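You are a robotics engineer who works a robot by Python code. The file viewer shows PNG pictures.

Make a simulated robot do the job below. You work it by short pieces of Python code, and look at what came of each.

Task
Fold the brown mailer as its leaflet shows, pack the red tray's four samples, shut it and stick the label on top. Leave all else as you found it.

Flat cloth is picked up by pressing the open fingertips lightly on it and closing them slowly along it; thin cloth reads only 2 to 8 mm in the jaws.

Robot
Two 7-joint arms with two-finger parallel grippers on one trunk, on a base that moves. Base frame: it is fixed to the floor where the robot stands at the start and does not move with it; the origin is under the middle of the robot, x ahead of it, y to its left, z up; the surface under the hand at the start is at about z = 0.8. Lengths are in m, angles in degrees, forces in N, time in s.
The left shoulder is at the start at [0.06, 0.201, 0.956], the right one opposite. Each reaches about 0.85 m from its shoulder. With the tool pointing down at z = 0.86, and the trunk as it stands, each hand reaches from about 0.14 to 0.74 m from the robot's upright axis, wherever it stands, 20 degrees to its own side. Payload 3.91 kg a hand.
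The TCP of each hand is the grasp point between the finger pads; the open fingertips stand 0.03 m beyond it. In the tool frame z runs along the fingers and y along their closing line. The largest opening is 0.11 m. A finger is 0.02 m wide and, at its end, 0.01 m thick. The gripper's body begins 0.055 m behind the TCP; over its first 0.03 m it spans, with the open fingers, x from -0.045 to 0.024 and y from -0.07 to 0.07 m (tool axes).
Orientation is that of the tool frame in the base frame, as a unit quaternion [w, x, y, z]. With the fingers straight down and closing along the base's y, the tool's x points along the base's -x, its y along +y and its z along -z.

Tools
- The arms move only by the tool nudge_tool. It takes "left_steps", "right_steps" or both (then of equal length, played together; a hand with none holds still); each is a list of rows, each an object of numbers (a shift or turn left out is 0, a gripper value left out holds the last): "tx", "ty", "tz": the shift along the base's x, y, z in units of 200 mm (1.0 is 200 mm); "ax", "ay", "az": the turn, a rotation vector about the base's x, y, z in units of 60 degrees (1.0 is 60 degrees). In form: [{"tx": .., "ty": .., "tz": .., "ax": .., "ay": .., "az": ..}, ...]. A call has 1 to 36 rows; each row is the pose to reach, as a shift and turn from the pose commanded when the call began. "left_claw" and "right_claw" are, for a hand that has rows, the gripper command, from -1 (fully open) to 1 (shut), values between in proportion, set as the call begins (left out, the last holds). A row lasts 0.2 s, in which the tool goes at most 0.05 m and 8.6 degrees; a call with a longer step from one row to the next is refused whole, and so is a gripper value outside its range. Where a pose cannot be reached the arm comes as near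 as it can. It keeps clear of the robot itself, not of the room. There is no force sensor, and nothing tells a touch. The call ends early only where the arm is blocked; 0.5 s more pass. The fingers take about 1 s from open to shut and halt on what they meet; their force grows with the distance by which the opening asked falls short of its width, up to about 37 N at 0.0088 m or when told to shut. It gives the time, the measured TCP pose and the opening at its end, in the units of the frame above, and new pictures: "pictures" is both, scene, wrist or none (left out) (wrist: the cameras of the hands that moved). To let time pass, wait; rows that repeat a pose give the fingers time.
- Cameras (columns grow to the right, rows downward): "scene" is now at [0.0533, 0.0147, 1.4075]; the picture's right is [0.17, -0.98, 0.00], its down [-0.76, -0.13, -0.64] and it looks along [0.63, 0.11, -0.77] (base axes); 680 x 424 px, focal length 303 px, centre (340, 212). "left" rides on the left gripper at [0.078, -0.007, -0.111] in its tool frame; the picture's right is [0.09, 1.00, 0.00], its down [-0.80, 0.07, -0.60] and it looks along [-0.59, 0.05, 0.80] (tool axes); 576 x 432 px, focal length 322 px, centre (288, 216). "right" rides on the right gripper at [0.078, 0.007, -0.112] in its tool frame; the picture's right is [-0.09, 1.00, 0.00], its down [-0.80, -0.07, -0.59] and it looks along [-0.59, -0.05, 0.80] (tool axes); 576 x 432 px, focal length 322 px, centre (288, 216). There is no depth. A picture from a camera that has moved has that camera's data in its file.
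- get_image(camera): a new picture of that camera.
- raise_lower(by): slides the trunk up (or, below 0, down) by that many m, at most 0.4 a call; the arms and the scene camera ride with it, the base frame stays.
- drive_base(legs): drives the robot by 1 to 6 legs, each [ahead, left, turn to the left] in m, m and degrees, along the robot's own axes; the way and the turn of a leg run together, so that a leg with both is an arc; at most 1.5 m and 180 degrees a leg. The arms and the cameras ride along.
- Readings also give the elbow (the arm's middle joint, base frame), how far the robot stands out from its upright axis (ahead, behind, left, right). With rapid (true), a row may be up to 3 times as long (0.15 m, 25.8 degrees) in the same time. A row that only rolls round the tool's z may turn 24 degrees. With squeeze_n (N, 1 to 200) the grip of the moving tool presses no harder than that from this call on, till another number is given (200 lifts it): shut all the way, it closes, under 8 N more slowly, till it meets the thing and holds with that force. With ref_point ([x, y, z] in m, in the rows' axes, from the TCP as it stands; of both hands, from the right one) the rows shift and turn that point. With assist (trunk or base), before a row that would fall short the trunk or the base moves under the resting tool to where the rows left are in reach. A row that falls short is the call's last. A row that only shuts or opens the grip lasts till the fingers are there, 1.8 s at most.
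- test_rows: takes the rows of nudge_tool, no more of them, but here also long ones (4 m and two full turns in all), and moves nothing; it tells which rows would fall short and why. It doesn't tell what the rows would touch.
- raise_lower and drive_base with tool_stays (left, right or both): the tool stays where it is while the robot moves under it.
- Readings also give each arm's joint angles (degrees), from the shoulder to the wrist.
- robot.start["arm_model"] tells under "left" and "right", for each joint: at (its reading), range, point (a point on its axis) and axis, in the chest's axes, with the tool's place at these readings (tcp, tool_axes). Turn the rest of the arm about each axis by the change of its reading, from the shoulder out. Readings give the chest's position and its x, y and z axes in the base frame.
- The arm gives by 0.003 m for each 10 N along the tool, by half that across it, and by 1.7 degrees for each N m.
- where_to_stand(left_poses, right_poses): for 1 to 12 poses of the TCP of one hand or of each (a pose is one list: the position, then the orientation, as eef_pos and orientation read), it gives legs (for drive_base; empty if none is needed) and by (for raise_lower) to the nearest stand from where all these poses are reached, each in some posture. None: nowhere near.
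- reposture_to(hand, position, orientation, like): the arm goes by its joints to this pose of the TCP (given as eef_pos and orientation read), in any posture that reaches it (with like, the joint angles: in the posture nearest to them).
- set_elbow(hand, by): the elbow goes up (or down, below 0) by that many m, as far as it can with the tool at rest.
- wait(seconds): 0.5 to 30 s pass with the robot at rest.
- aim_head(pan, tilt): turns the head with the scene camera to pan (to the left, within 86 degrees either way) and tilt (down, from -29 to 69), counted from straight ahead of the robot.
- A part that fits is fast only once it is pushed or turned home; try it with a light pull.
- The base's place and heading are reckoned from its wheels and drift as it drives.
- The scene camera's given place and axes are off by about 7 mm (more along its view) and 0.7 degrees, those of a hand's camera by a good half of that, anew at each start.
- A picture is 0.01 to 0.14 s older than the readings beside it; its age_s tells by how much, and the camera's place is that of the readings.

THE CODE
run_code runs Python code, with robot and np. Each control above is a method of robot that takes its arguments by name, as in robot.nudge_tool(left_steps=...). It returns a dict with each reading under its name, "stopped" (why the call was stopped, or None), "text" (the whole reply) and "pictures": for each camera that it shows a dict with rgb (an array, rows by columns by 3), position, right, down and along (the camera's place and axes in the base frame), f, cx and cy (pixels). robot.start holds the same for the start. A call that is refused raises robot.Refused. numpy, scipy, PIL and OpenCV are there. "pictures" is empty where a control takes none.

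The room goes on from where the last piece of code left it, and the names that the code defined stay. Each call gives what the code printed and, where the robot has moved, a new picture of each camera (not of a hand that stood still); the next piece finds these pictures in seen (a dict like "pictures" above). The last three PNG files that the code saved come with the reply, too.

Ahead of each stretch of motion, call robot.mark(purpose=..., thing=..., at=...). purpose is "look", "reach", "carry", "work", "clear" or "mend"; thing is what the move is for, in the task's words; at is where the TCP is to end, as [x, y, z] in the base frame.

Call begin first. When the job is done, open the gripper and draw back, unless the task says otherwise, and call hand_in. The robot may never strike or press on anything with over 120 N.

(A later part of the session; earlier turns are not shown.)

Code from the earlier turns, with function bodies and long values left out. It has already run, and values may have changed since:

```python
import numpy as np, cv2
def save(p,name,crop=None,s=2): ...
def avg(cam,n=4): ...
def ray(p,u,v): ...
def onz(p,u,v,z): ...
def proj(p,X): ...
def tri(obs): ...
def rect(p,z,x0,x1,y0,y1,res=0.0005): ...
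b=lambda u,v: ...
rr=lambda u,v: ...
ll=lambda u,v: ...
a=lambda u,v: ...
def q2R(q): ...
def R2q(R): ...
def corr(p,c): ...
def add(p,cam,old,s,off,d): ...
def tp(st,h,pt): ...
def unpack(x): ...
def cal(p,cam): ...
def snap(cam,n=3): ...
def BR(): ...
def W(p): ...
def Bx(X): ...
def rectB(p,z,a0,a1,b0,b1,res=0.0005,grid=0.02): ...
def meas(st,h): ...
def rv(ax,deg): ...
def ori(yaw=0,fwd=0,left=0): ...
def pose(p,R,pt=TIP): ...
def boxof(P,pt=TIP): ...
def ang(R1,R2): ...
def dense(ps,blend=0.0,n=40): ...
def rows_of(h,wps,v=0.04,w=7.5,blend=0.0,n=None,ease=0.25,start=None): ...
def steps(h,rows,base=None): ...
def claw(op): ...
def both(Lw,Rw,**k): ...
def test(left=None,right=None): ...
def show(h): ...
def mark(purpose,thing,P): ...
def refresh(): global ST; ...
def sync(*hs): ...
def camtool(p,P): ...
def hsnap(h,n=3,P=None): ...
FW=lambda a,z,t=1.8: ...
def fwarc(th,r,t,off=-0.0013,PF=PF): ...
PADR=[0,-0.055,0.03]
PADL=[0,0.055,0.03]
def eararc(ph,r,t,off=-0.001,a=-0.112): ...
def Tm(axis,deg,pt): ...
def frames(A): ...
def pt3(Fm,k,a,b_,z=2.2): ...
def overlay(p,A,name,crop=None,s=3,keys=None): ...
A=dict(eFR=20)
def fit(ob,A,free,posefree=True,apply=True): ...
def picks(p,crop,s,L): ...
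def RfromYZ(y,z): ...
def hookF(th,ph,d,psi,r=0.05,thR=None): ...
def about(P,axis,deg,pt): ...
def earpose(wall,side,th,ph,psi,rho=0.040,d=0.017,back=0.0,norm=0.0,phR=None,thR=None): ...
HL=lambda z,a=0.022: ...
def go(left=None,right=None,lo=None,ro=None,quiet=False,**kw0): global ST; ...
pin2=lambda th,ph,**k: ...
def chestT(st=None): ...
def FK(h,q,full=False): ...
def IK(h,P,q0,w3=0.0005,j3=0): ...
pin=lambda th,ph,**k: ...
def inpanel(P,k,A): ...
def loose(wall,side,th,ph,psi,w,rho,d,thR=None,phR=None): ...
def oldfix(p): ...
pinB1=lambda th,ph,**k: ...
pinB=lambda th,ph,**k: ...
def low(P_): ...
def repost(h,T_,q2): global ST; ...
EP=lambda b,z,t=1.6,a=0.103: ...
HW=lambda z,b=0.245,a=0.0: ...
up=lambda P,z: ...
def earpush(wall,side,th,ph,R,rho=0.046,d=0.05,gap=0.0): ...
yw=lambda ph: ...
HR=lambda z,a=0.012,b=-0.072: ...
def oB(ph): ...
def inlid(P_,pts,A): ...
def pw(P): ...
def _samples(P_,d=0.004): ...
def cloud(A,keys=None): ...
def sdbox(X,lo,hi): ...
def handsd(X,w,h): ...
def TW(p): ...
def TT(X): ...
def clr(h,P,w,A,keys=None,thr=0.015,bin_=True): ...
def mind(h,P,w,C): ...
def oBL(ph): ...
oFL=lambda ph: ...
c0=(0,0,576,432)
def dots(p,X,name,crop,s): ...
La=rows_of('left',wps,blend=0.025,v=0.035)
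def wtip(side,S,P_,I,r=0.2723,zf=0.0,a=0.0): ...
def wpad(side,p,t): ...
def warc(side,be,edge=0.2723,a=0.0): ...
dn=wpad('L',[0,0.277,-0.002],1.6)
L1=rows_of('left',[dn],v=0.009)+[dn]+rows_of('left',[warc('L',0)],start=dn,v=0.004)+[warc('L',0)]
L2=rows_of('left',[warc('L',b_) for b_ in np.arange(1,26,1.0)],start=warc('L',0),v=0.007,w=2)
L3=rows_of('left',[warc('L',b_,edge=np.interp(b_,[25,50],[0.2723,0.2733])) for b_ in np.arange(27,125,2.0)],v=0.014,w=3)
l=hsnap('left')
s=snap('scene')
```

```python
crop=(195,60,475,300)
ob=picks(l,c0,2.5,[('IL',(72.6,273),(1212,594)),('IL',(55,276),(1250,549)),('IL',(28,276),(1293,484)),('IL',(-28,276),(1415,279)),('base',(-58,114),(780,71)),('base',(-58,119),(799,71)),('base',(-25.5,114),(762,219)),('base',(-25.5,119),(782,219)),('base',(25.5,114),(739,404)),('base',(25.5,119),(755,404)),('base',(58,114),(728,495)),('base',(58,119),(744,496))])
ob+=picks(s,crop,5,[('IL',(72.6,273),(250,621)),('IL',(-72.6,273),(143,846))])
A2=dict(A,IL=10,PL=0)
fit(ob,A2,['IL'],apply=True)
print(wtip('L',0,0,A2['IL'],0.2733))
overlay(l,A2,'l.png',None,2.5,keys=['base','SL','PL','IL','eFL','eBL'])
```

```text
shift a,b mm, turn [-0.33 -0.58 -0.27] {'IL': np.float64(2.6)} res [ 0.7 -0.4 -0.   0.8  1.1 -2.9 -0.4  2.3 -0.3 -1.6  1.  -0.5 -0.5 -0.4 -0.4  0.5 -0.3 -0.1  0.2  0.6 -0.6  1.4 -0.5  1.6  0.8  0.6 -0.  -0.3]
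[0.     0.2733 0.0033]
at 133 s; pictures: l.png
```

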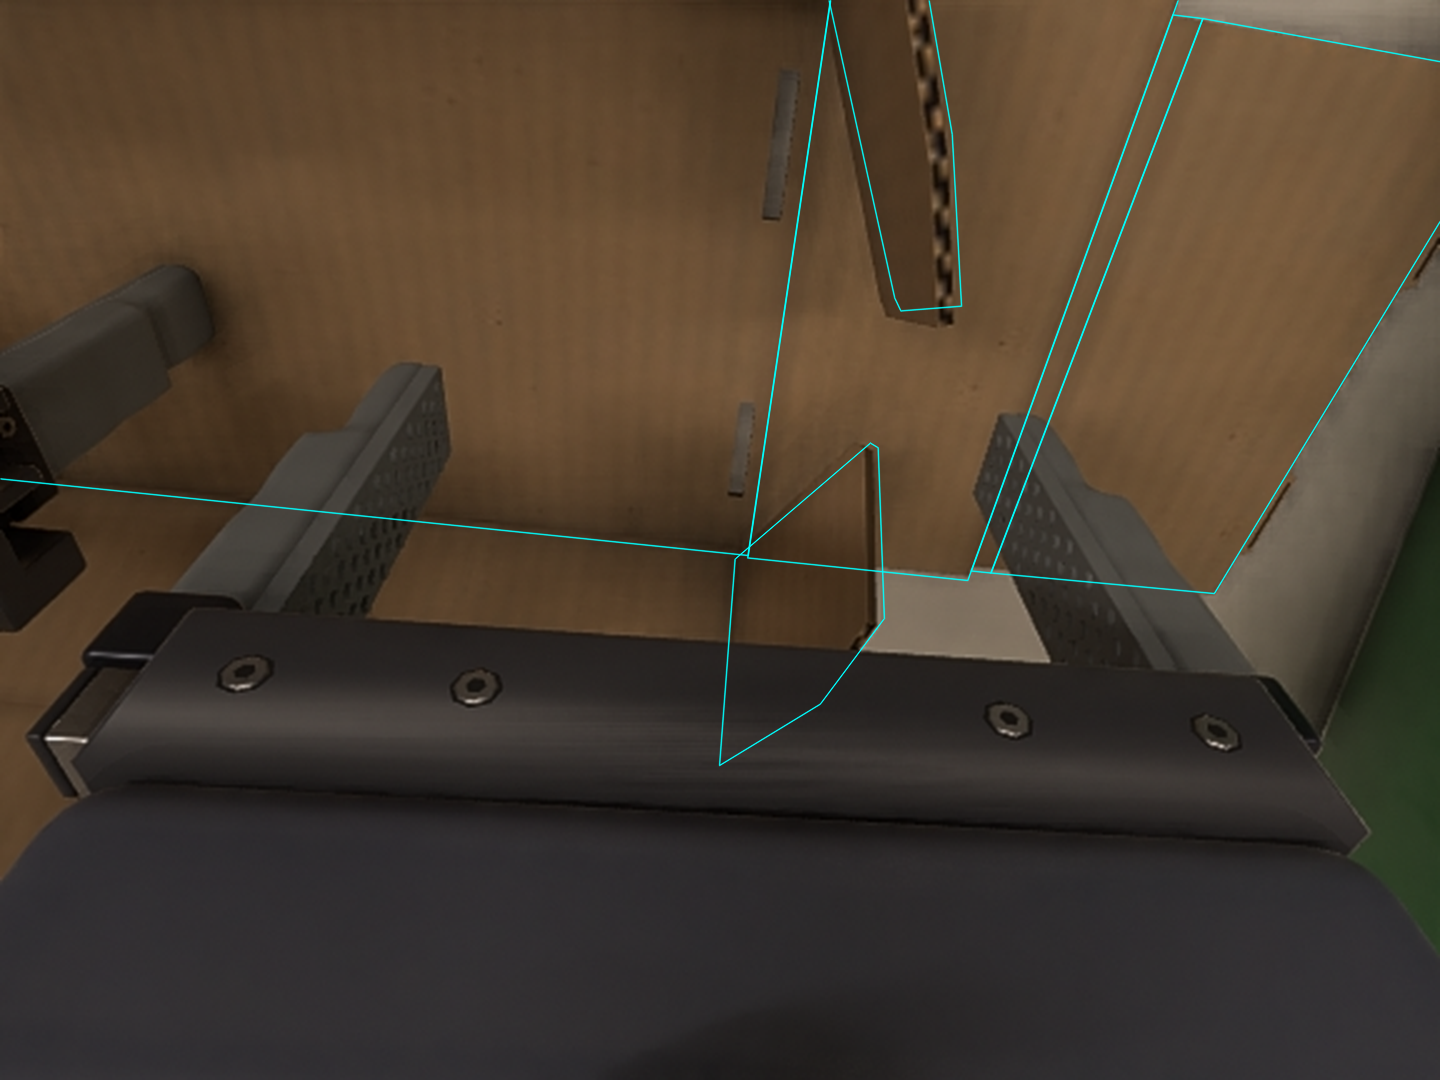

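```python
import linecache
from scipy.optimize import minimize
import math
KC=0.19*1000*math.pi/180  # N mm per degree
def chain(q):
    a1=math.radians(q[0]);a2=a1+math.radians(q[1]);a3=a2+math.radians(q[2])
    p0=(123.,1.1);p1=(p0[0]+72.5*math.cos(a1),p0[1]+72.5*math.sin(a1));p2=(p1[0]+6.5*math.cos(a2),p1[1]+6.5*math.sin(a2))
    return [(p0,a1,72.5),(p1,a2,6.5),(p2,a3,70.2)]
def caps(c,t,w):
    # c: tip centre (b,z); t: fingers point inward by t deg; returns capsules (p,ang,len,r)
    tr=math.radians(t);u=(math.sin(tr),math.cos(tr));y=(math.cos(tr),-math.sin(tr));out=[]
    for s in(1,-1):
        for off,r in((w/2+0.5,0.5),(w/2+5,5.)):
            out.append(((c[0]+s*off*y[0]+r*u[0],c[1]+s*off*y[1]+r*u[1]),math.atan2(u[1],u[0]),80.,r))
    return out
def contacts(ch,cp,margin=0.0):
    out=[]
    for i in(0,2):
        p,a,L=ch[i];d=(math.cos(a),math.sin(a))
        for j,(c,b_,M,r) in enumerate(cp):
            e=(math.cos(b_),math.sin(b_))
            s=min(max((c[0]-p[0])*d[0]+(c[1]-p[1])*d[1],0),L);x=(p[0]+s*d[0],p[1]+s*d[1]);v=(x[0]-c[0],x[1]-c[1]);n=math.hypot(*v)+1e-9
            if n-r-1.1<margin: out.append((i,j,0,r+1.1-n,(v[0]/n,v[1]/n),(x[0]-1.1*v[0]/n,x[1]-1.1*v[1]/n)))
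            for k,s in((1,L),(2,0)):
                if k==2 and i==0: continue
                x=(p[0]+s*d[0],p[1]+s*d[1]);m=(x[0]-c[0])*e[0]+(x[1]-c[1])*e[1]
                if 0<m<M:
                    v=(x[0]-c[0]-m*e[0],x[1]-c[1]-m*e[1]);n=math.hypot(*v)+1e-9
                    if n-r-1.1<margin: out.append((i,j,k,r+1.1-n,(v[0]/n,v[1]/n),(x[0]-1.1*v[0]/n,x[1]-1.1*v[1]/n)))
    return out
def tol(p,a,x): return (math.cos(a)*(x[0]-p[0])+math.sin(a)*(x[1]-p[1]),-math.sin(a)*(x[0]-p[0])+math.cos(a)*(x[1]-p[1]))
def tow(p,a,l): return (p[0]+math.cos(a)*l[0]-math.sin(a)*l[1],p[1]+math.sin(a)*l[0]+math.cos(a)*l[1])
def sim(path,q0,qmax,mu=(1.0,1.0),step=0.5,every=16,kc=30.):
    q=np.array(q0,float);qm=np.array(qmax,float);P=np.array(path,float)
    s=np.r_[0,np.cumsum(np.linalg.norm(np.diff(P,axis=0)*[1,1,1,.5],axis=1))];ss=np.arange(0,s[-1],step)
    Pp=np.stack([np.interp(ss,s,P[:,i]) for i in range(4)],1);old=[];log=[]
    for n,x in enumerate(Pp):
        cp=caps(x[:2],x[2],x[3]);rest=np.maximum(0.645*qm-17,0);qm0=np.maximum(qm,26.36);qp=q.copy()
        def E(q):
            e=0
            for i in range(3):
                if q[i]<=qm0[i]: e+=.5*(q[i]-rest[i])**2
                else: e+=.5*(qm0[i]-rest[i])**2+(qm0[i]-rest[i])*(q[i]-qm0[i])+.1775*(q[i]-qm0[i])**2
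                e+=0.05*(q[i]-qp[i])**2+5*max(q[i]-135,0)**2
            e+=.35*max(q[0]-68,0)**2+3*max(q[0]-100,0)**2
            e*=KC*math.pi/180
            ch=chain(q)
            for z in(ch[1][0][1],ch[2][0][1]): e+=.5*kc*max(1.1-z,0)**2
            en=tow(ch[2][0],ch[2][1],(73,0));e+=.5*kc*max((3.3 if en[0]<115 else 1.1)-en[1],0)**2*(0 if 115<=en[0]<125 else 1)
            for c in contacts(ch,cp): e+=.5*kc*c[3]**2
            for i,j,la,lb,tt,fN in old:
                A_=tow(ch[i][0],ch[i][1],la);B_=tow(cp[j][0],cp[j][1],lb);d=(A_[0]-B_[0])*tt[0]+(A_[1]-B_[1])*tt[1]
                e+=fN*math.sqrt(d*d+0.0004)
            return e
        q=minimize(E,q,method='BFGS',options=dict(maxiter=40,gtol=1e-3)).x;qm=np.maximum(qm,q);ch=chain(q);old=[];info=[]
        for i,j,k,pen,nn,pt in contacts(ch,cp):
            la=tol(ch[i][0],ch[i][1],pt);old.append((i,j,la,tol(cp[j][0],cp[j][1],pt),(-nn[1],nn[0]),mu[j%2]*kc*pen))
            info.append('%s%s-%s r%.0f h%.0f %.1fN'%('oi'[j//2],'pb'[j%2],'S.I'[i],la[0],tol(cp[j][0],cp[j][1],pt)[0]+cp[j][3],kc*pen))
        if n%every==0 or n==len(Pp)-1: print(x.round(0),q.round(0),info)
    print('rest',np.maximum(0.645*qm-17,0).round(0));return q,qm
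def padc(p,t,w): # outer pad edge -> tip centre
    tr=math.radians(t);return [p[0]-w/2*math.cos(tr),p[1]+w/2*math.sin(tr),t,w]
def wp2(S,be,r,pf=0.5): 
    return wtip('L',S,pf*be,(1-pf)*be,r/1000)[1:]*1000
pathA=[padc((275,0.2),1.6,110)]+[padc(wp2(0,b_,272.8,0.3)-[0,3],1.6,110) for b_ in(2.6,8,15,25)]
for S_,b_,dz,r_,w_ in[(5,36,3,273,110),(15,48,3,273,110),(28,56,3,273,110),(40,62,0,269,110),(55,69,0,268,110),(70,75,0,267,80),(80,77,0,266,55),(88,78,0,265,55)]:
    pathA.append(padc(wp2(S_,b_,r_)-[0,dz],1.6,w_))
print(np.round(pathA))
for mu in(0.7,1.4): sim(pathA,[0,0,2.6],[0,0,30.4],mu=(mu,mu),every=40)
```

```text
[[220.   2.   2. 110.]
 [218.   2.   2. 110.]
 [217.   9.   2. 110.]
 [216.  17.   2. 110.]
 [212.  29.   2. 110.]
 [201.  54.   2. 110.]
 [176.  85.   2. 110.]
 [144. 110.   2. 110.]
 [113. 121.   2. 110.]
 [ 74. 124.   2. 110.]
 [ 53. 115.   2.  80.]
 [ 47. 105.   2.  55.]
 [ 33.  96.   2.  55.]]
[220.   2.   2. 110.] [0. 0. 3.] []
[215.  19.   2. 110.] [2. 6. 8.] ['op-I r71 h7 0.9N', 'ob-I r71 h7 0.9N']
[208.  38.   2. 110.] [ 4. 12. 15.] ['op-I r71 h7 1.0N', 'ob-I r71 h7 1.0N']
[199.  56.   2. 110.] [ 9. 15. 17.] ['op-I r71 h7 0.8N', 'ob-I r71 h7 0.8N']
[187.  72.   2. 110.] [14. 19. 21.] ['op-I r71 h8 0.8N', 'ob-I r71 h8 0.8N']
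[174.  87.   2. 110.] [21. 20. 21.] ['op-I r71 h8 0.6N', 'ob-I r71 h8 0.6N']
[158.  99.   2. 110.] [27. 22. 24.] ['op-I r70 h8 0.6N', 'ob-I r70 h8 0.6N']
[142. 110.   2. 110.] [35. 23. 24.] ['op-I r70 h9 0.5N', 'ob-I r70 h9 0.5N']
[123. 117.   2. 110.] [41. 25. 26.] ['op-I r61 h0 1.3N']
[104. 122.   2. 110.] [48. 28. 28.] ['op-I r60 h0 1.4N']
[ 84. 123.   2. 110.] [56. 32. 29.] ['op-I r60 h0 1.4N']
[ 66. 121.   2.  99.] [64. 36. 30.] ['op-I r60 h0 1.5N']
[ 52. 113.   2.  76.] [76. 39. 31.] ['op-I r60 h0 1.6N']
[ 42. 102.   2.  55.] [85. 42. 32.] ['op-I r60 h0 1.6N']
[34. 96.  2. 55.] [89. 43. 33.] ['op-I r61 h0 1.5N']
rest [40. 11.  4.]
[220.   2.   2. 110.] [0. 0. 3.] []
[215.  19.   2. 110.] [2. 6. 9.] ['op-I r71 h7 0.9N', 'ob-I r71 h7 0.9N']
[208.  38.   2. 110.] [ 4. 12. 15.] ['op-I r71 h7 1.0N', 'ob-I r71 h7 1.0N']
[199.  56.   2. 110.] [ 9. 15. 17.] ['op-I r71 h7 0.8N', 'ob-I r71 h7 0.8N']
[187.  72.   2. 110.] [13. 19. 21.] ['op-I r71 h7 0.8N', 'ob-I r71 h7 0.8N']
[174.  87.   2. 110.] [20. 21. 22.] ['op-I r71 h7 0.7N', 'ob-I r71 h7 0.7N']
[158.  99.   2. 110.] [25. 24. 25.] ['op-I r70 h7 0.6N', 'ob-I r70 h7 0.6N']
[142. 110.   2. 110.] [33. 24. 25.] ['op-I r70 h7 0.6N', 'ob-I r70 h7 0.6N']
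[123. 117.   2. 110.] [39. 27. 28.] ['op-I r63 h0 1.3N']
[104. 122.   2. 110.] [46. 31. 29.] ['op-I r63 h0 1.4N']
[ 84. 123.   2. 110.] [53. 34. 30.] ['op-I r63 h0 1.4N']
[ 66. 121.   2.  99.] [62. 38. 31.] ['op-I r62 h0 1.5N']
[ 52. 113.   2.  76.] [73. 40. 33.] ['op-I r62 h0 1.5N']
[ 42. 102.   2.  55.] [83. 43. 34.] ['op-I r62 h0 1.5N']
[34. 96.  2. 55.] [88. 44. 34.] ['op-I r63 h0 1.5N']
rest [39. 11.  5.]
at 133 s; pictures: none, as the robot has not moved
```

```python
def inc(S,be,r,t,w):
    # inner finger's rounded tip tangent to the inner wall's outer face at radius r
    c=wtip('L',S,be/2,be/2,0.202+r/1000,zf=-0.005)[1:]*1000;tr=math.radians(t);u=np.array([math.sin(tr),math.cos(tr)]);y=np.array([math.cos(tr),-math.sin(tr)])
    return list(c-5*u+(w/2+5)*y)+[t,w]
pathB=[[270,93,0,55]]+[inc(S_,b_,r_,t_,55) for S_,b_,r_,t_ in[(48,30,53,0),(58,45,53,3),(70,60,53,10),(80,72,53,17),(86,84,53,20),(89,98,52,15),(90,115,52,8)]]
pathB+=[[97,42,2,55],[97,30,0,55],[108,26,0,33],[119,24,0,11],[119.7,24,0,7]]
print(np.round(pathB))
for mu in((1.2,1.2),(0.9,0.4)): sim(pathB,[40,11,4],[89,43,33],mu=mu,every=30)
```

```text
[[270.  93.   0.  55.]
 [224. 106.   0.  55.]
 [189. 115.   3.  55.]
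 [148. 110.  10.  55.]
 [118.  94.  17.  55.]
 [102.  78.  20.  55.]
 [ 97.  64.  15.  55.]
 [ 99.  51.   8.  55.]
 [ 97.  42.   2.  55.]
 [ 97.  30.   0.  55.]
 [108.  26.   0.  33.]
 [119.  24.   0.  11.]
 [120.  24.   0.   7.]]
[270.  93.   0.  55.] [40. 11.  4.] []
[256.  97.   0.  55.] [41. 12.  6.] ['ib-I r71 h18 0.2N']
[241. 101.   0.  55.] [44. 16.  9.] ['ib-I r71 h22 0.5N']
[227. 106.   0.  55.] [48. 19. 12.] ['ib-I r70 h24 0.5N']
[212. 109.   1.  55.] [53. 20. 13.] ['ib-I r70 h25 0.4N']
[198. 113.   2.  55.] [59. 21. 13.] ['ib-I r49 h5 0.6N']
[183. 115.   4.  55.] [64. 22. 15.] ['ib-I r49 h4 0.7N']
[169. 112.   6.  55.] [68. 26. 18.] ['ib-I r47 h3 1.0N']
[154. 110.   9.  55.] [74. 27. 19.] ['ib-I r46 h2 1.0N']
[140. 105.  12.  55.] [79. 30. 21.] ['ib-I r46 h1 1.2N']
[127.  99.  15.  55.] [84. 33. 24.] ['ib-I r45 h0 1.4N']
[115.  91.  18.  55.] [89. 36. 26.] ['ib-I r44 h0 1.6N']
[104.  80.  20.  55.] [93. 41. 30.] ['ip-I r39 h0 2.2N']
[98. 68. 16. 55.] [95. 52. 36.] ['ip-I r39 h0 2.5N']
[99. 55. 10. 55.] [97. 64. 44.] ['ip-I r39 h0 2.7N']
[97. 42.  2. 55.] [93. 72. 53.] ['ip-I r54 h0 2.2N']
[99. 29.  0. 51.] [90. 70. 68.] ['op-S r73 h44 2.1N', 'ob-S r73 h44 2.1N', 'ip-I r64 h0 2.1N']
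[109.  26.   0.  31.] [90. 72. 84.] ['op-S r73 h48 2.4N', 'ob-S r73 h48 2.4N', 'ip-I r55 h0 2.9N']
[119.  24.   0.   9.] [ 90.  73. 106.] ['op-S r23 h0 4.2N', 'op-S r72 h50 0.8N', 'ob-S r28 h5 3.9N', 'ob-S r72 h50 0.8N', 'ip-I r51 h0 2.9N', 'ib-I r47 h5 0.6N']
[120.  24.   0.   7.] [ 90.  73. 108.] ['op-S r23 h1 21.0N', 'op-S r72 h50 14.3N', 'ob-S r28 h5 20.4N', 'ob-S r72 h50 14.3N', 'ip-I r51 h1 1.1N', 'ip-I r-0 h52 19.4N', 'ib-I r46 h5 2.7N', 'ib-I r-0 h52 19.4N']
rest [48. 32. 53.]
[270.  93.   0.  55.] [40. 11.  4.] []
[256.  97.   0.  55.] [42. 12.  5.] ['ib-I r71 h18 0.1N']
[241. 101.   0.  55.] [46. 14.  8.] ['ib-I r71 h23 0.2N']
[227. 106.   0.  55.] [50. 17. 10.] ['ib-I r70 h25 0.3N']
[212. 109.   1.  55.] [54. 19. 12.] ['ib-I r70 h26 0.3N']
[198. 113.   2.  55.] [60. 20. 12.] ['ib-I r49 h5 0.5N']
[183. 115.   4.  55.] [64. 23. 15.] ['ib-I r49 h4 0.7N']
[169. 112.   6.  55.] [68. 26. 18.] ['ib-I r47 h3 1.0N']
[154. 110.   9.  55.] [74. 28. 19.] ['ib-I r47 h2 1.0N']
[140. 105.  12.  55.] [78. 32. 23.] ['ib-I r47 h1 1.3N']
[127.  99.  15.  55.] [82. 35. 26.] ['ib-I r47 h0 1.5N']
[115.  91.  18.  55.] [84. 40. 30.] ['ib-I r49 h0 1.7N']
[104.  80.  20.  55.] [88. 45. 33.] ['ip-I r45 h0 2.1N']
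[98. 68. 16. 55.] [91. 54. 39.] ['ip-I r45 h0 2.3N']
[99. 55. 10. 55.] [91. 64. 47.] ['ip-I r47 h0 2.3N']
[97. 42.  2. 55.] [89. 70. 55.] ['op-S r41 h0 1.1N', 'ip-I r58 h0 2.1N']
[99. 29.  0. 51.] [90. 70. 68.] ['op-S r73 h44 2.0N', 'ob-S r73 h44 2.0N', 'ip-I r64 h0 2.1N']
[109.  26.   0.  31.] [90. 73. 83.] ['op-S r73 h48 2.3N', 'ob-S r73 h48 2.3N', 'ip-I r55 h0 2.8N']
[119.  24.   0.   9.] [ 90.  74. 104.] ['op-S r23 h0 4.2N', 'op-S r72 h50 0.8N', 'ob-S r28 h5 3.9N', 'ob-S r72 h50 0.8N', 'ip-I r51 h0 2.8N', 'ib-I r46 h5 0.6N']
[120.  24.   0.   7.] [ 90.  74. 106.] ['op-S r23 h1 21.2N', 'op-S r72 h50 15.0N', 'ob-S r28 h5 20.6N', 'ob-S r72 h50 15.0N', 'ip-I r51 h1 1.0N', 'ip-I r-0 h51 20.0N', 'ib-I r46 h5 2.7N', 'ib-I r-0 h51 20.0N']
rest [42. 32. 53.]
at 133 s; pictures: none, as the robot has not moved
```

```python
def tipc(side,x,a=0.0):
    s=1 if side=='L' else -1
    return pose([a,s*x[0]/1000,x[1]/1000],ori(0,0,-s*x[2]))
pA=[padc((279,45),1.6,110),padc((278.5,-1.2),1.6,110)]
L0=rows_of('left',[tipc('L',padc((250,70),1.6,110))]+[tipc('L',x) for x in pA],v=0.03,blend=0.015,ease=0.35);L0+=[L0[-1]]
pB=[padc((272,-1.2),1.6,110)]+[padc(wp2(0,b_,272.6,0.4)-[0,3.5],1.6,110) for b_ in(7,15,25)]
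pC=[padc(wp2(S_,b_,r_)-[0,dz],t_,110) for S_,b_,dz,r_,t_ in[(5,36,4,273,1.6),(15,48,4,273,2),(28,56,4,273,4),(40,62,1,268,7),(52,68,0,266,10)]]
L1=rows_of('left',[tipc('L',x) for x in pB],start=L0[-1],v=0.007)
L2=rows_of('left',[tipc('L',x) for x in pC],start=L1[-1],v=0.018,blend=0.004)
print(len(L0),len(L1),len(L2),pw(L2[-1]))
for P in L0+L2: 
    c=clr('left',P,0.11,dict(A,F=71,eFL=69),keys=['eFL','eBL','lid','fL','F','B'],thr=0.012)
    if c: print(pw(P)[0],c)
mark('mend','left side wall',L0[-1]);go(L0,quiet=True)
mark('work','left side wall',L2[-1]);go(L1+L2)
l=hsnap('left');overlay(l,dict(A,SL=52,PL=36,IL=32),'l.png',None,2.5,keys=['base','SL','PL','IL'])
s=snap('scene');overlay(s,dict(A,SL=52,PL=36,IL=32),'o.png',(195,60,475,300),5)
```

```text
9 7 11 (array([  0. ,  82.9, 130.2]), 'z', array([-0.  , -0.17, -0.98]), 'y', array([ 0.  ,  0.98, -0.17]), 'low', (np.float64(0.201), np.float64(0.258)))
[  0.  223.7  13.7] ['fing-bin 9']
[  0.  223.5   0.3] ['body-eBL 12', 'fing-bin 6', 'body-bin 7']
[  0.  223.5   0.3] ['body-eBL 12', 'fing-bin 6', 'body-bin 7']
[ -0.  207.6  37.5] ['fing-eFL 8', 'fing-eBL 10']
t 138.7 rows 18
left tip [ -0.8  82.9 131.7] err mm [-0.8  0.   1.5] rot err [ 0.2 -0.1  0.2] open 0.11 j [-13.8, 32.2, 6.2, 80.2, -13.2, 72.9, 14.6] elbow [-290.  210.  442.]
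right tip [ 13.3 -73.2   2.3] err mm [-1.1  0.6  9.3] rot err [-0.1 -0.   0.1] open 0.059 j [-19.0, 42.6, 0.4, 91.3, -23.6, 55.3, 43.1] elbow [-173. -250.  417.]
at 139 s; pictures: scene, left, l.png, o.png
```

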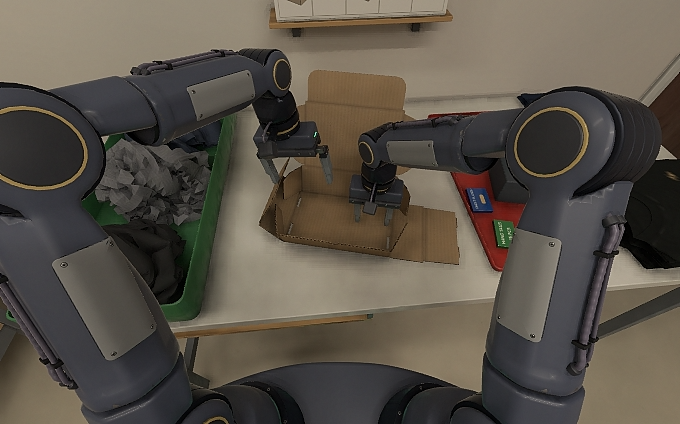

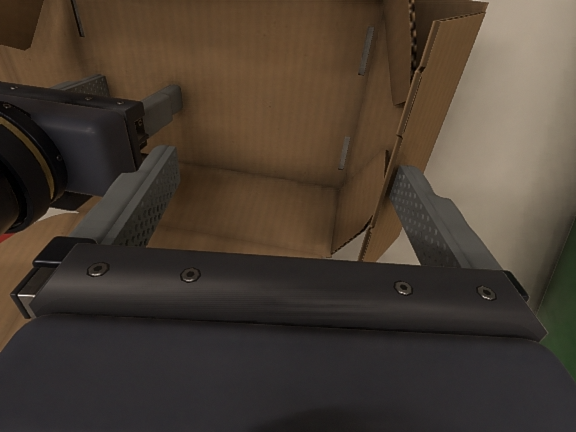

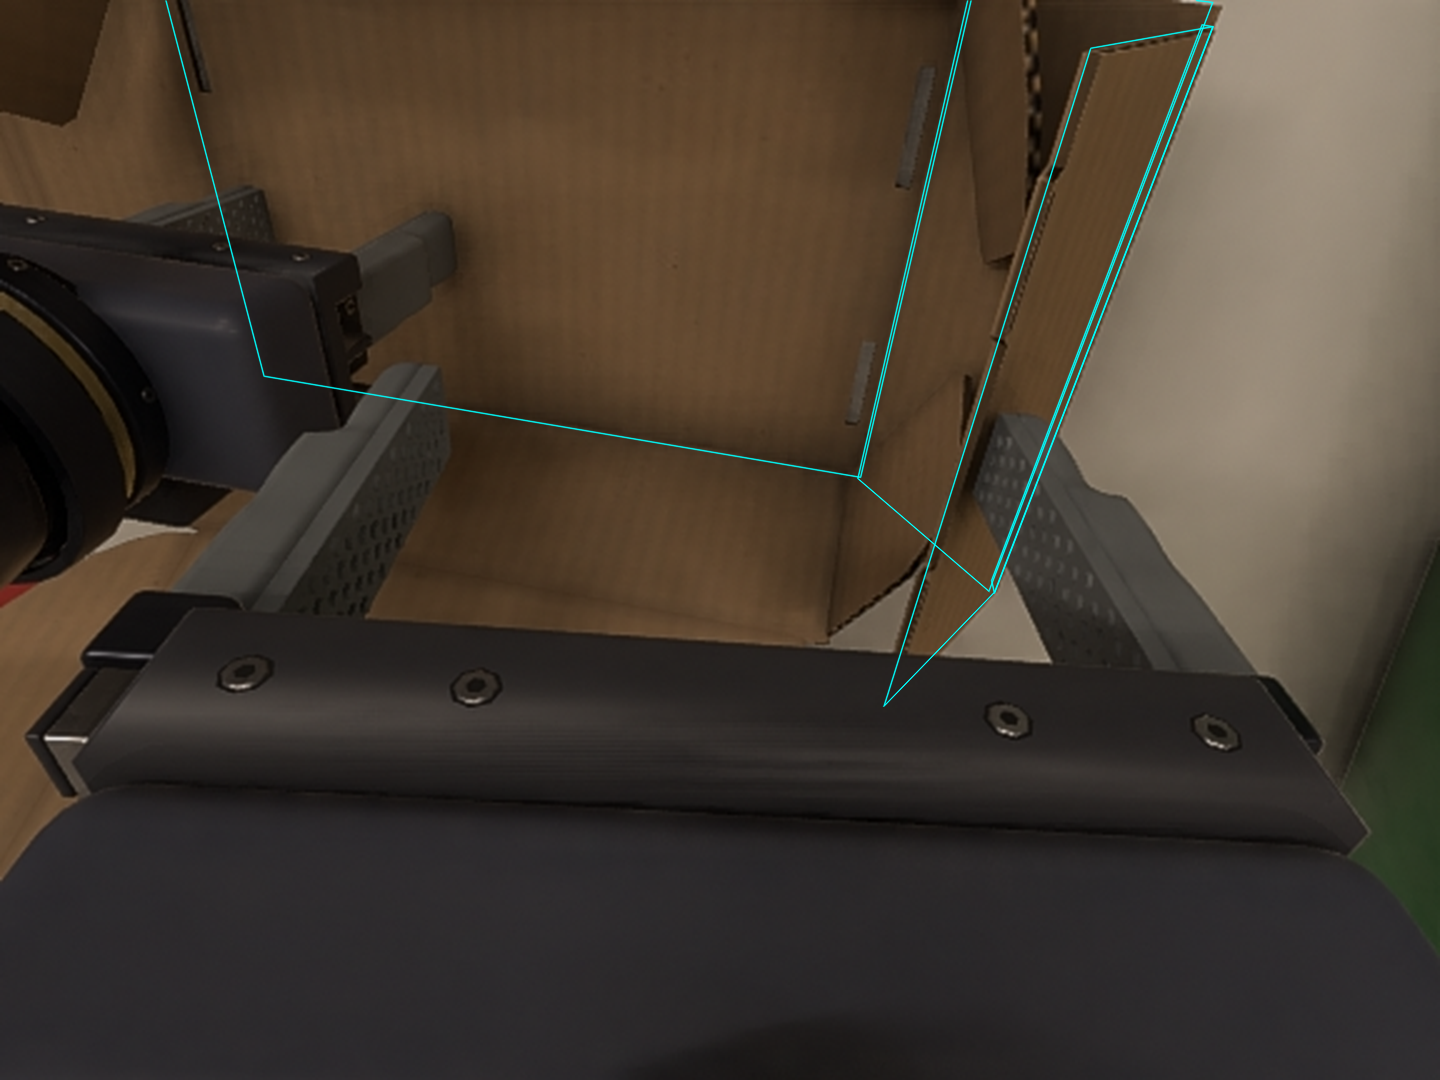

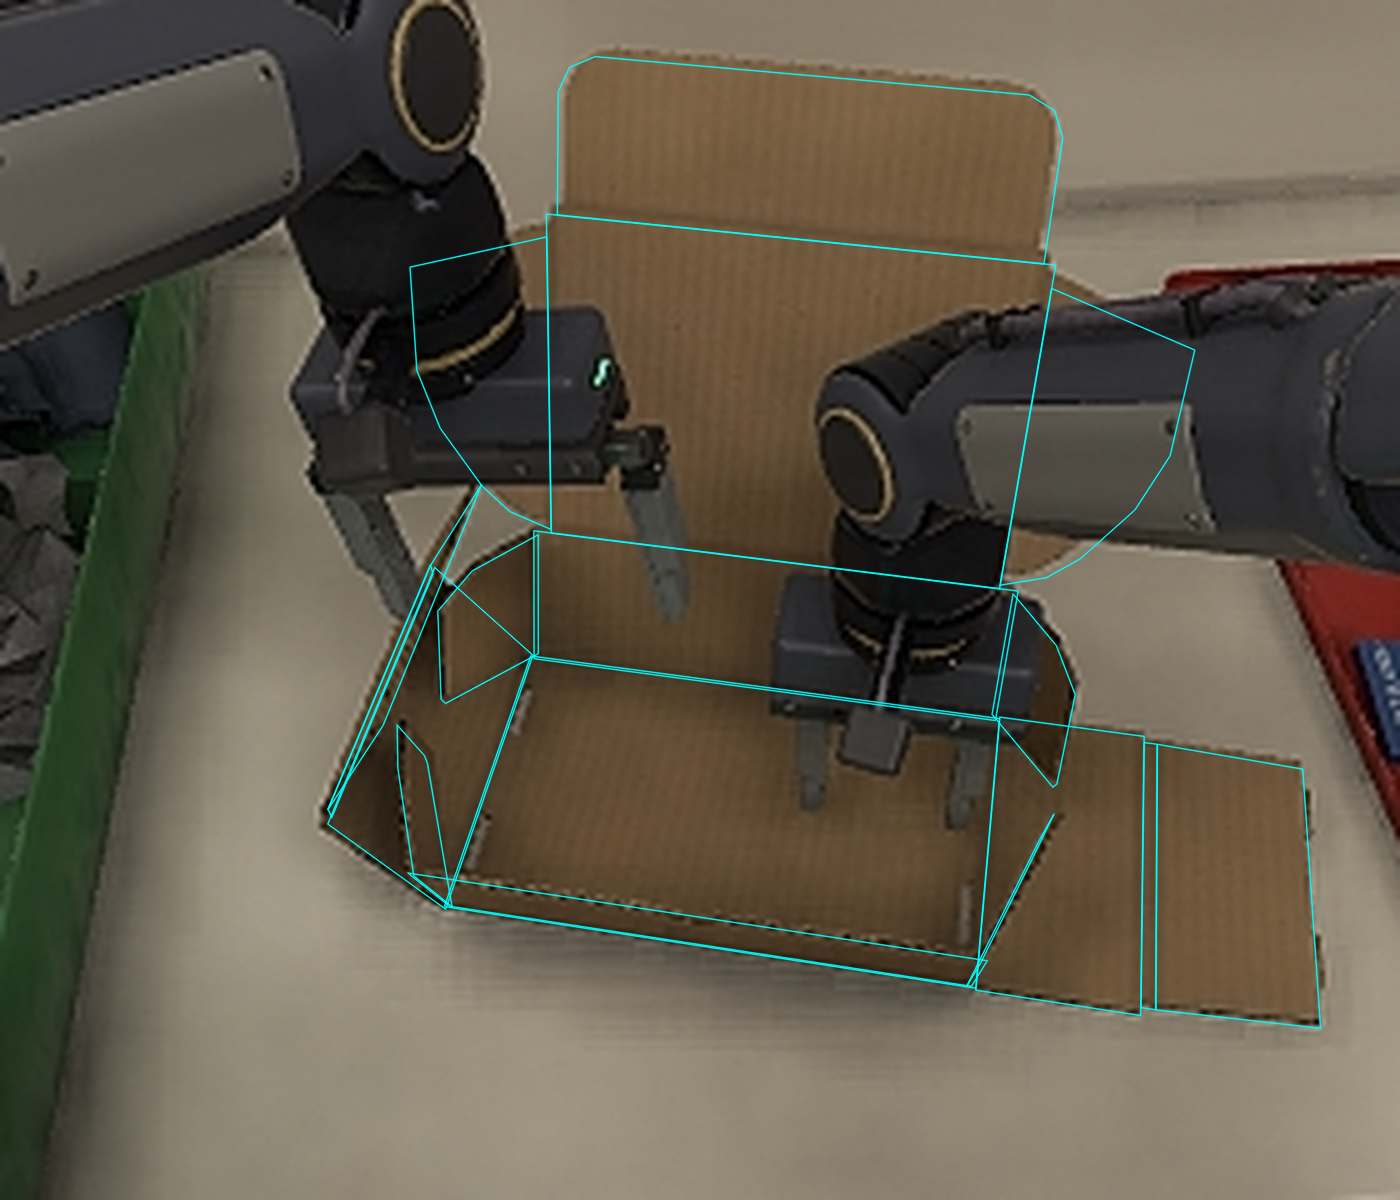

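```python
pD=[padc(wp2(S_,b_,r_),t_,55) for S_,b_,r_,t_ in[(63,71,266,12),(71,75,266,14),(80,77,266,15),(88,78,266,15)]]
print(np.round(pD))
Ld=[tipc('L',[81,129.5,10.5]),tipc('L',[80,129,11]),tipc('L',[79,128,11.5])]
Ld+=rows_of('left',[tipc('L',x) for x in pD[1:]],start=Ld[-1],v=0.014,blend=0.004)
Le=rows_of('left',[tipc('L',x) for x in([62,128,12],[120,140,6],[250,132,0],[272,116,0])],start=Ld[-1],v=0.035,blend=0.015)
print(len(Ld),len(Le));test(Ld+Le)
mark('work','left side wall',Ld[-1]);go(Ld,lo=0.055)
s0=snap('scene',1);overlay(s0,dict(A,SL=88,PL=43,IL=35),'o0.png',(195,60,475,300),4)
mark('reach','left inner wall',Le[-1]);go(Le)
l=hsnap('left');overlay(l,dict(A,SL=40,PL=11,IL=4),'l.png',None,2.5,keys=['base','SL','PL','IL'])
s=snap('scene');overlay(s,dict(A,SL=40,PL=11,IL=4),'o.png',(165,60,445,300),4)
```

```text
[[ 84. 125.  12.  55.]
 [ 65. 119.  14.  55.]
 [ 47. 111.  15.  55.]
 [ 33. 102.  15.  55.]]
8 9
every row is in reach
t 140.7 rows 8
left tip [  0.2  32.9 107.2] err mm [ 0.2 -0.3  4.8] rot err [ 0.3 -0.6  0.1] open 0.0549 j [-15.0, 35.3, 8.0, 82.9, -9.9, 66.2, 17.0] elbow [-274.  202.  437.]
right tip [ 13.2 -73.1   2.3] err mm [-1.2  0.7  9.3] rot err [-0.1 -0.   0.1] open 0.059 j [-19.1, 42.7, 0.3, 91.2, -23.6, 55.2, 43.2] elbow [-173. -250.  417.]
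t 143.1 rows 9
left tip [ -0.6 272.7 116.8] err mm [-0.6  0.7  0.8] rot err [-0.  -0.3  0.1] open 0.0553 j [0.6, 30.0, 1.1, 75.4, -21.3, 75.3, -3.6] elbow [-302.  254.  432.]
right tip [ 13.3 -73.1   2.3] err mm [-1.1  0.8  9.3] rot err [-0.1 -0.   0.1] open 0.0593 j [-19.0, 42.6, 0.3, 91.3, -23.6, 55.2, 43.2] elbow [-173. -250.  417.]
at 143 s; pictures: scene, left, o0.png, l.png, o.png
```

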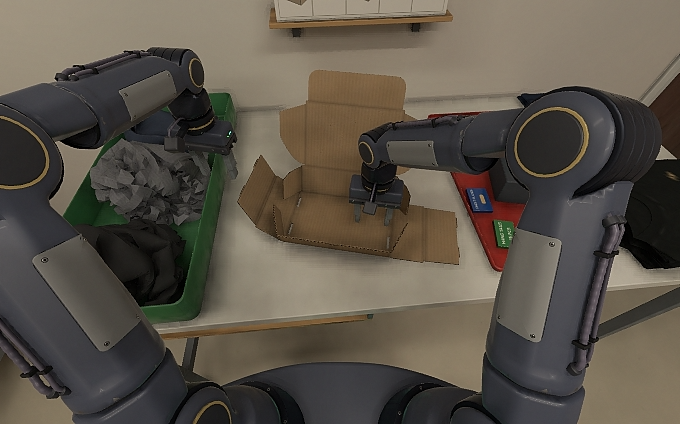

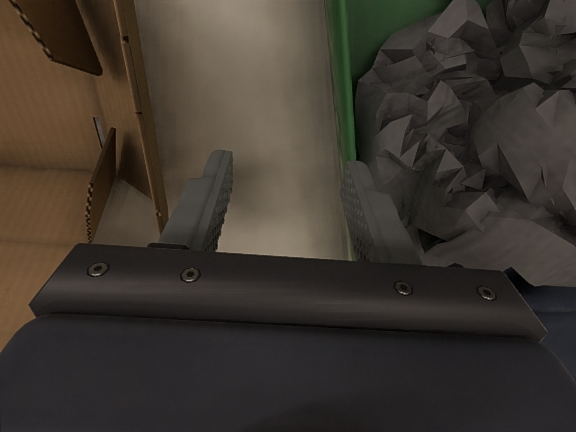

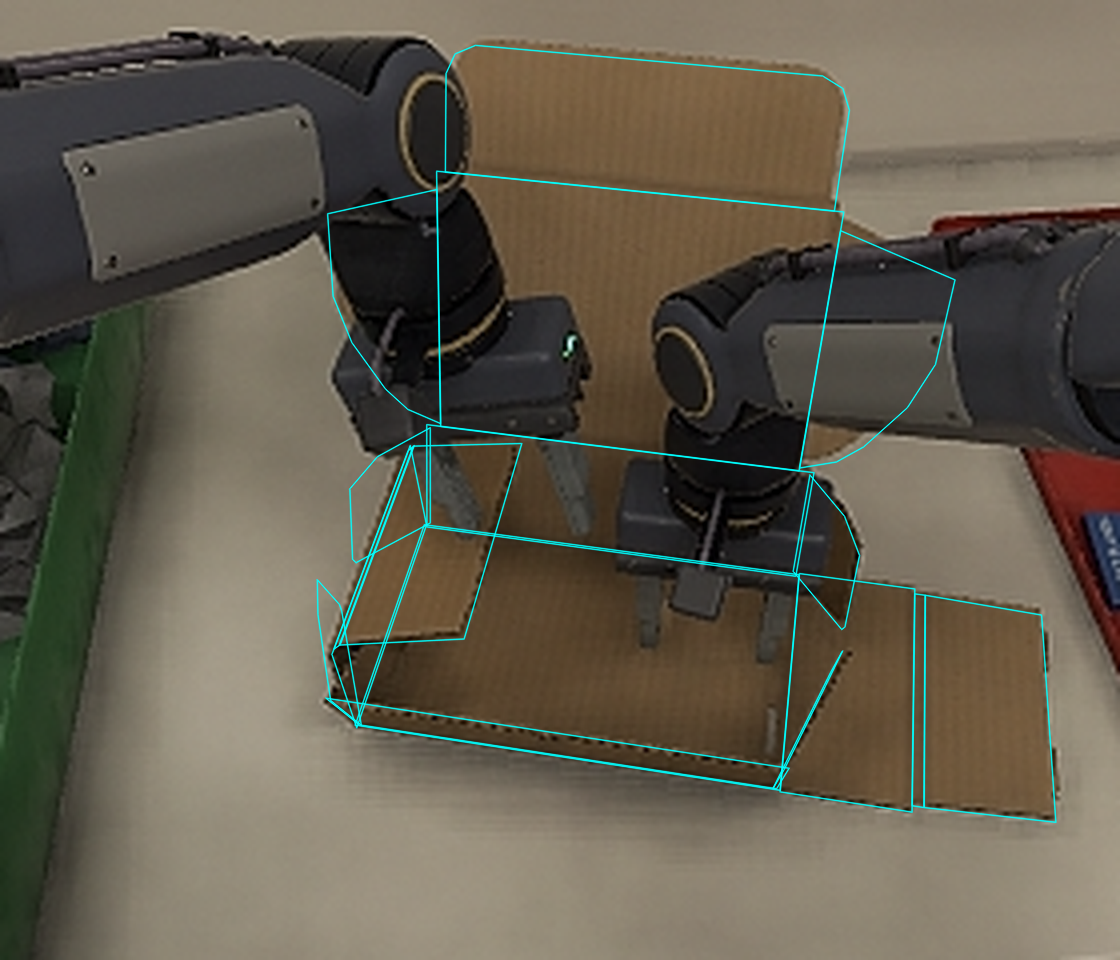

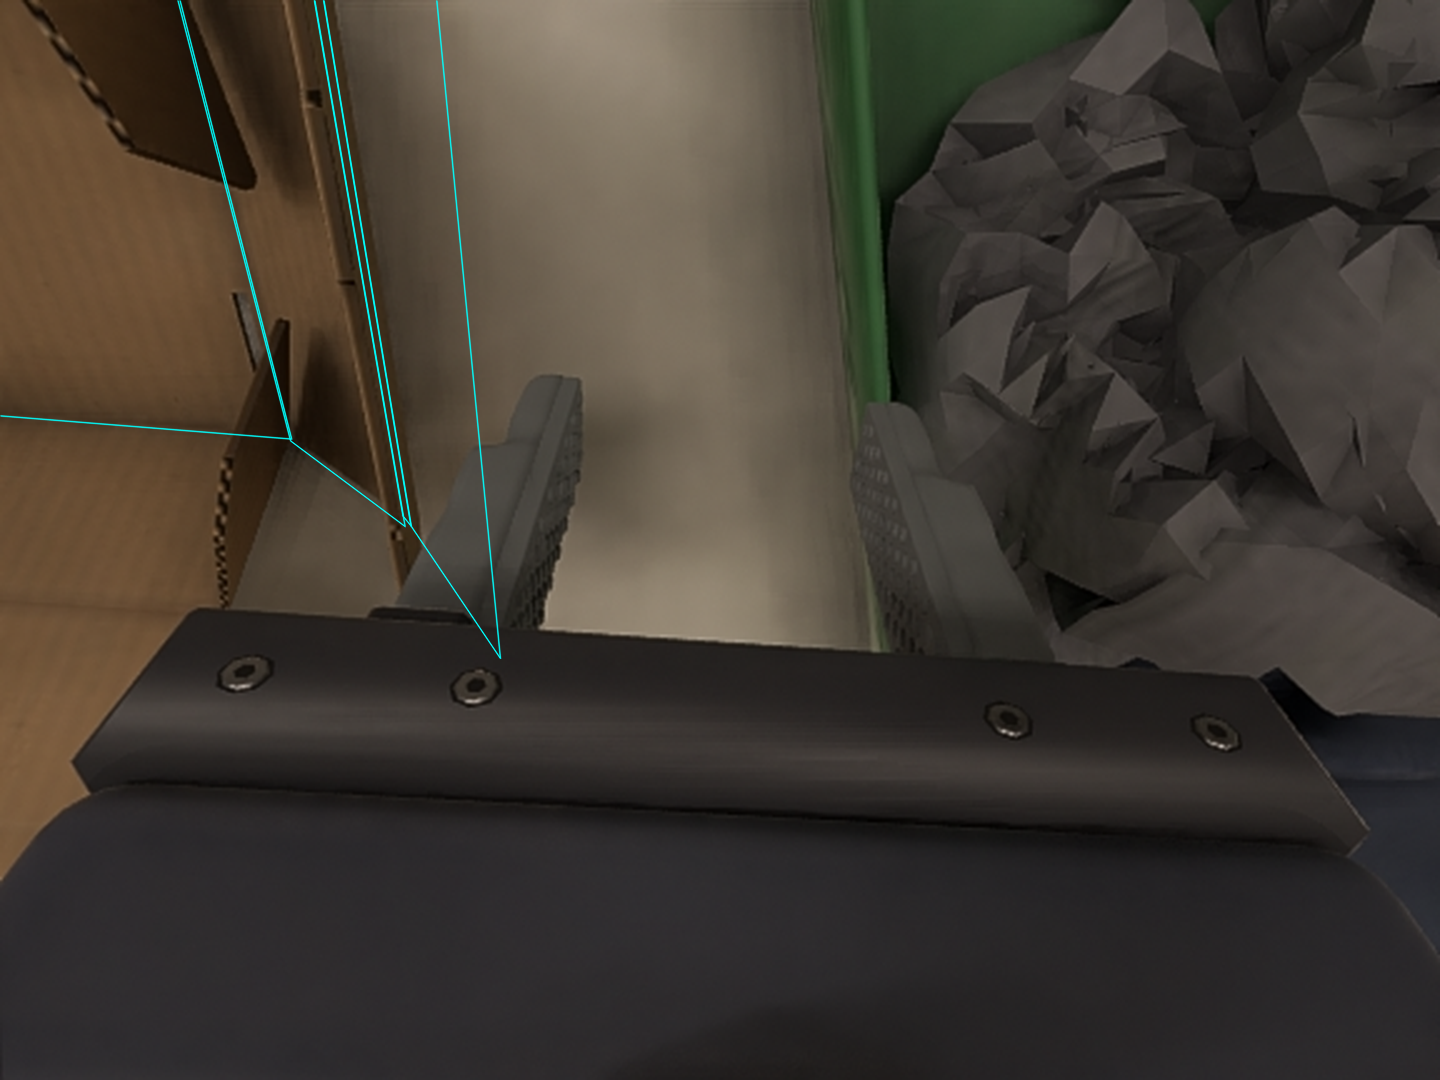

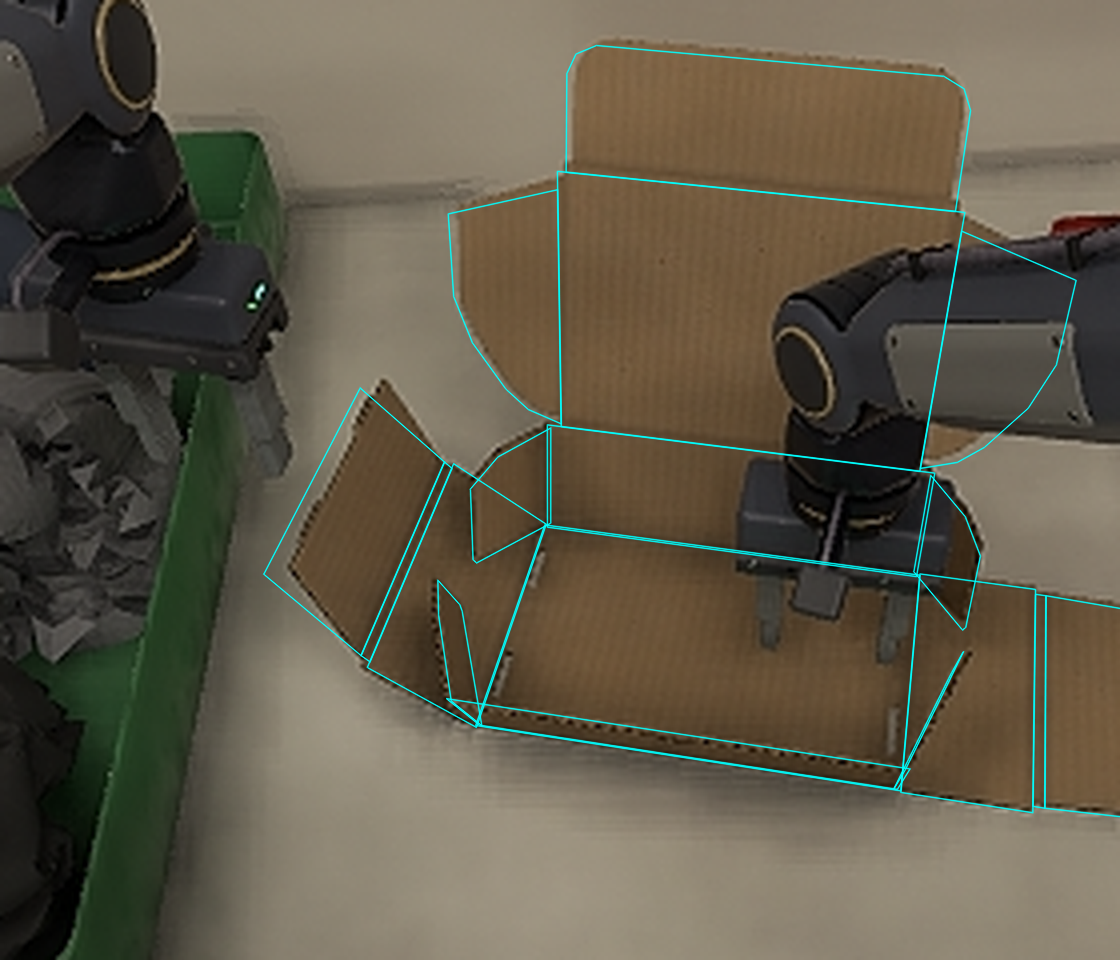

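```python
save(s0,'o0.png',(250,150,370,260),10);save(s,'o.png',(230,145,420,270),8)
r=hsnap('right');overlay(r,A,'r.png',None,2,keys=['base','F','eFR','SR','eBR'])
```

```text
at 143 s; pictures: o0.png, o.png, r.png
```

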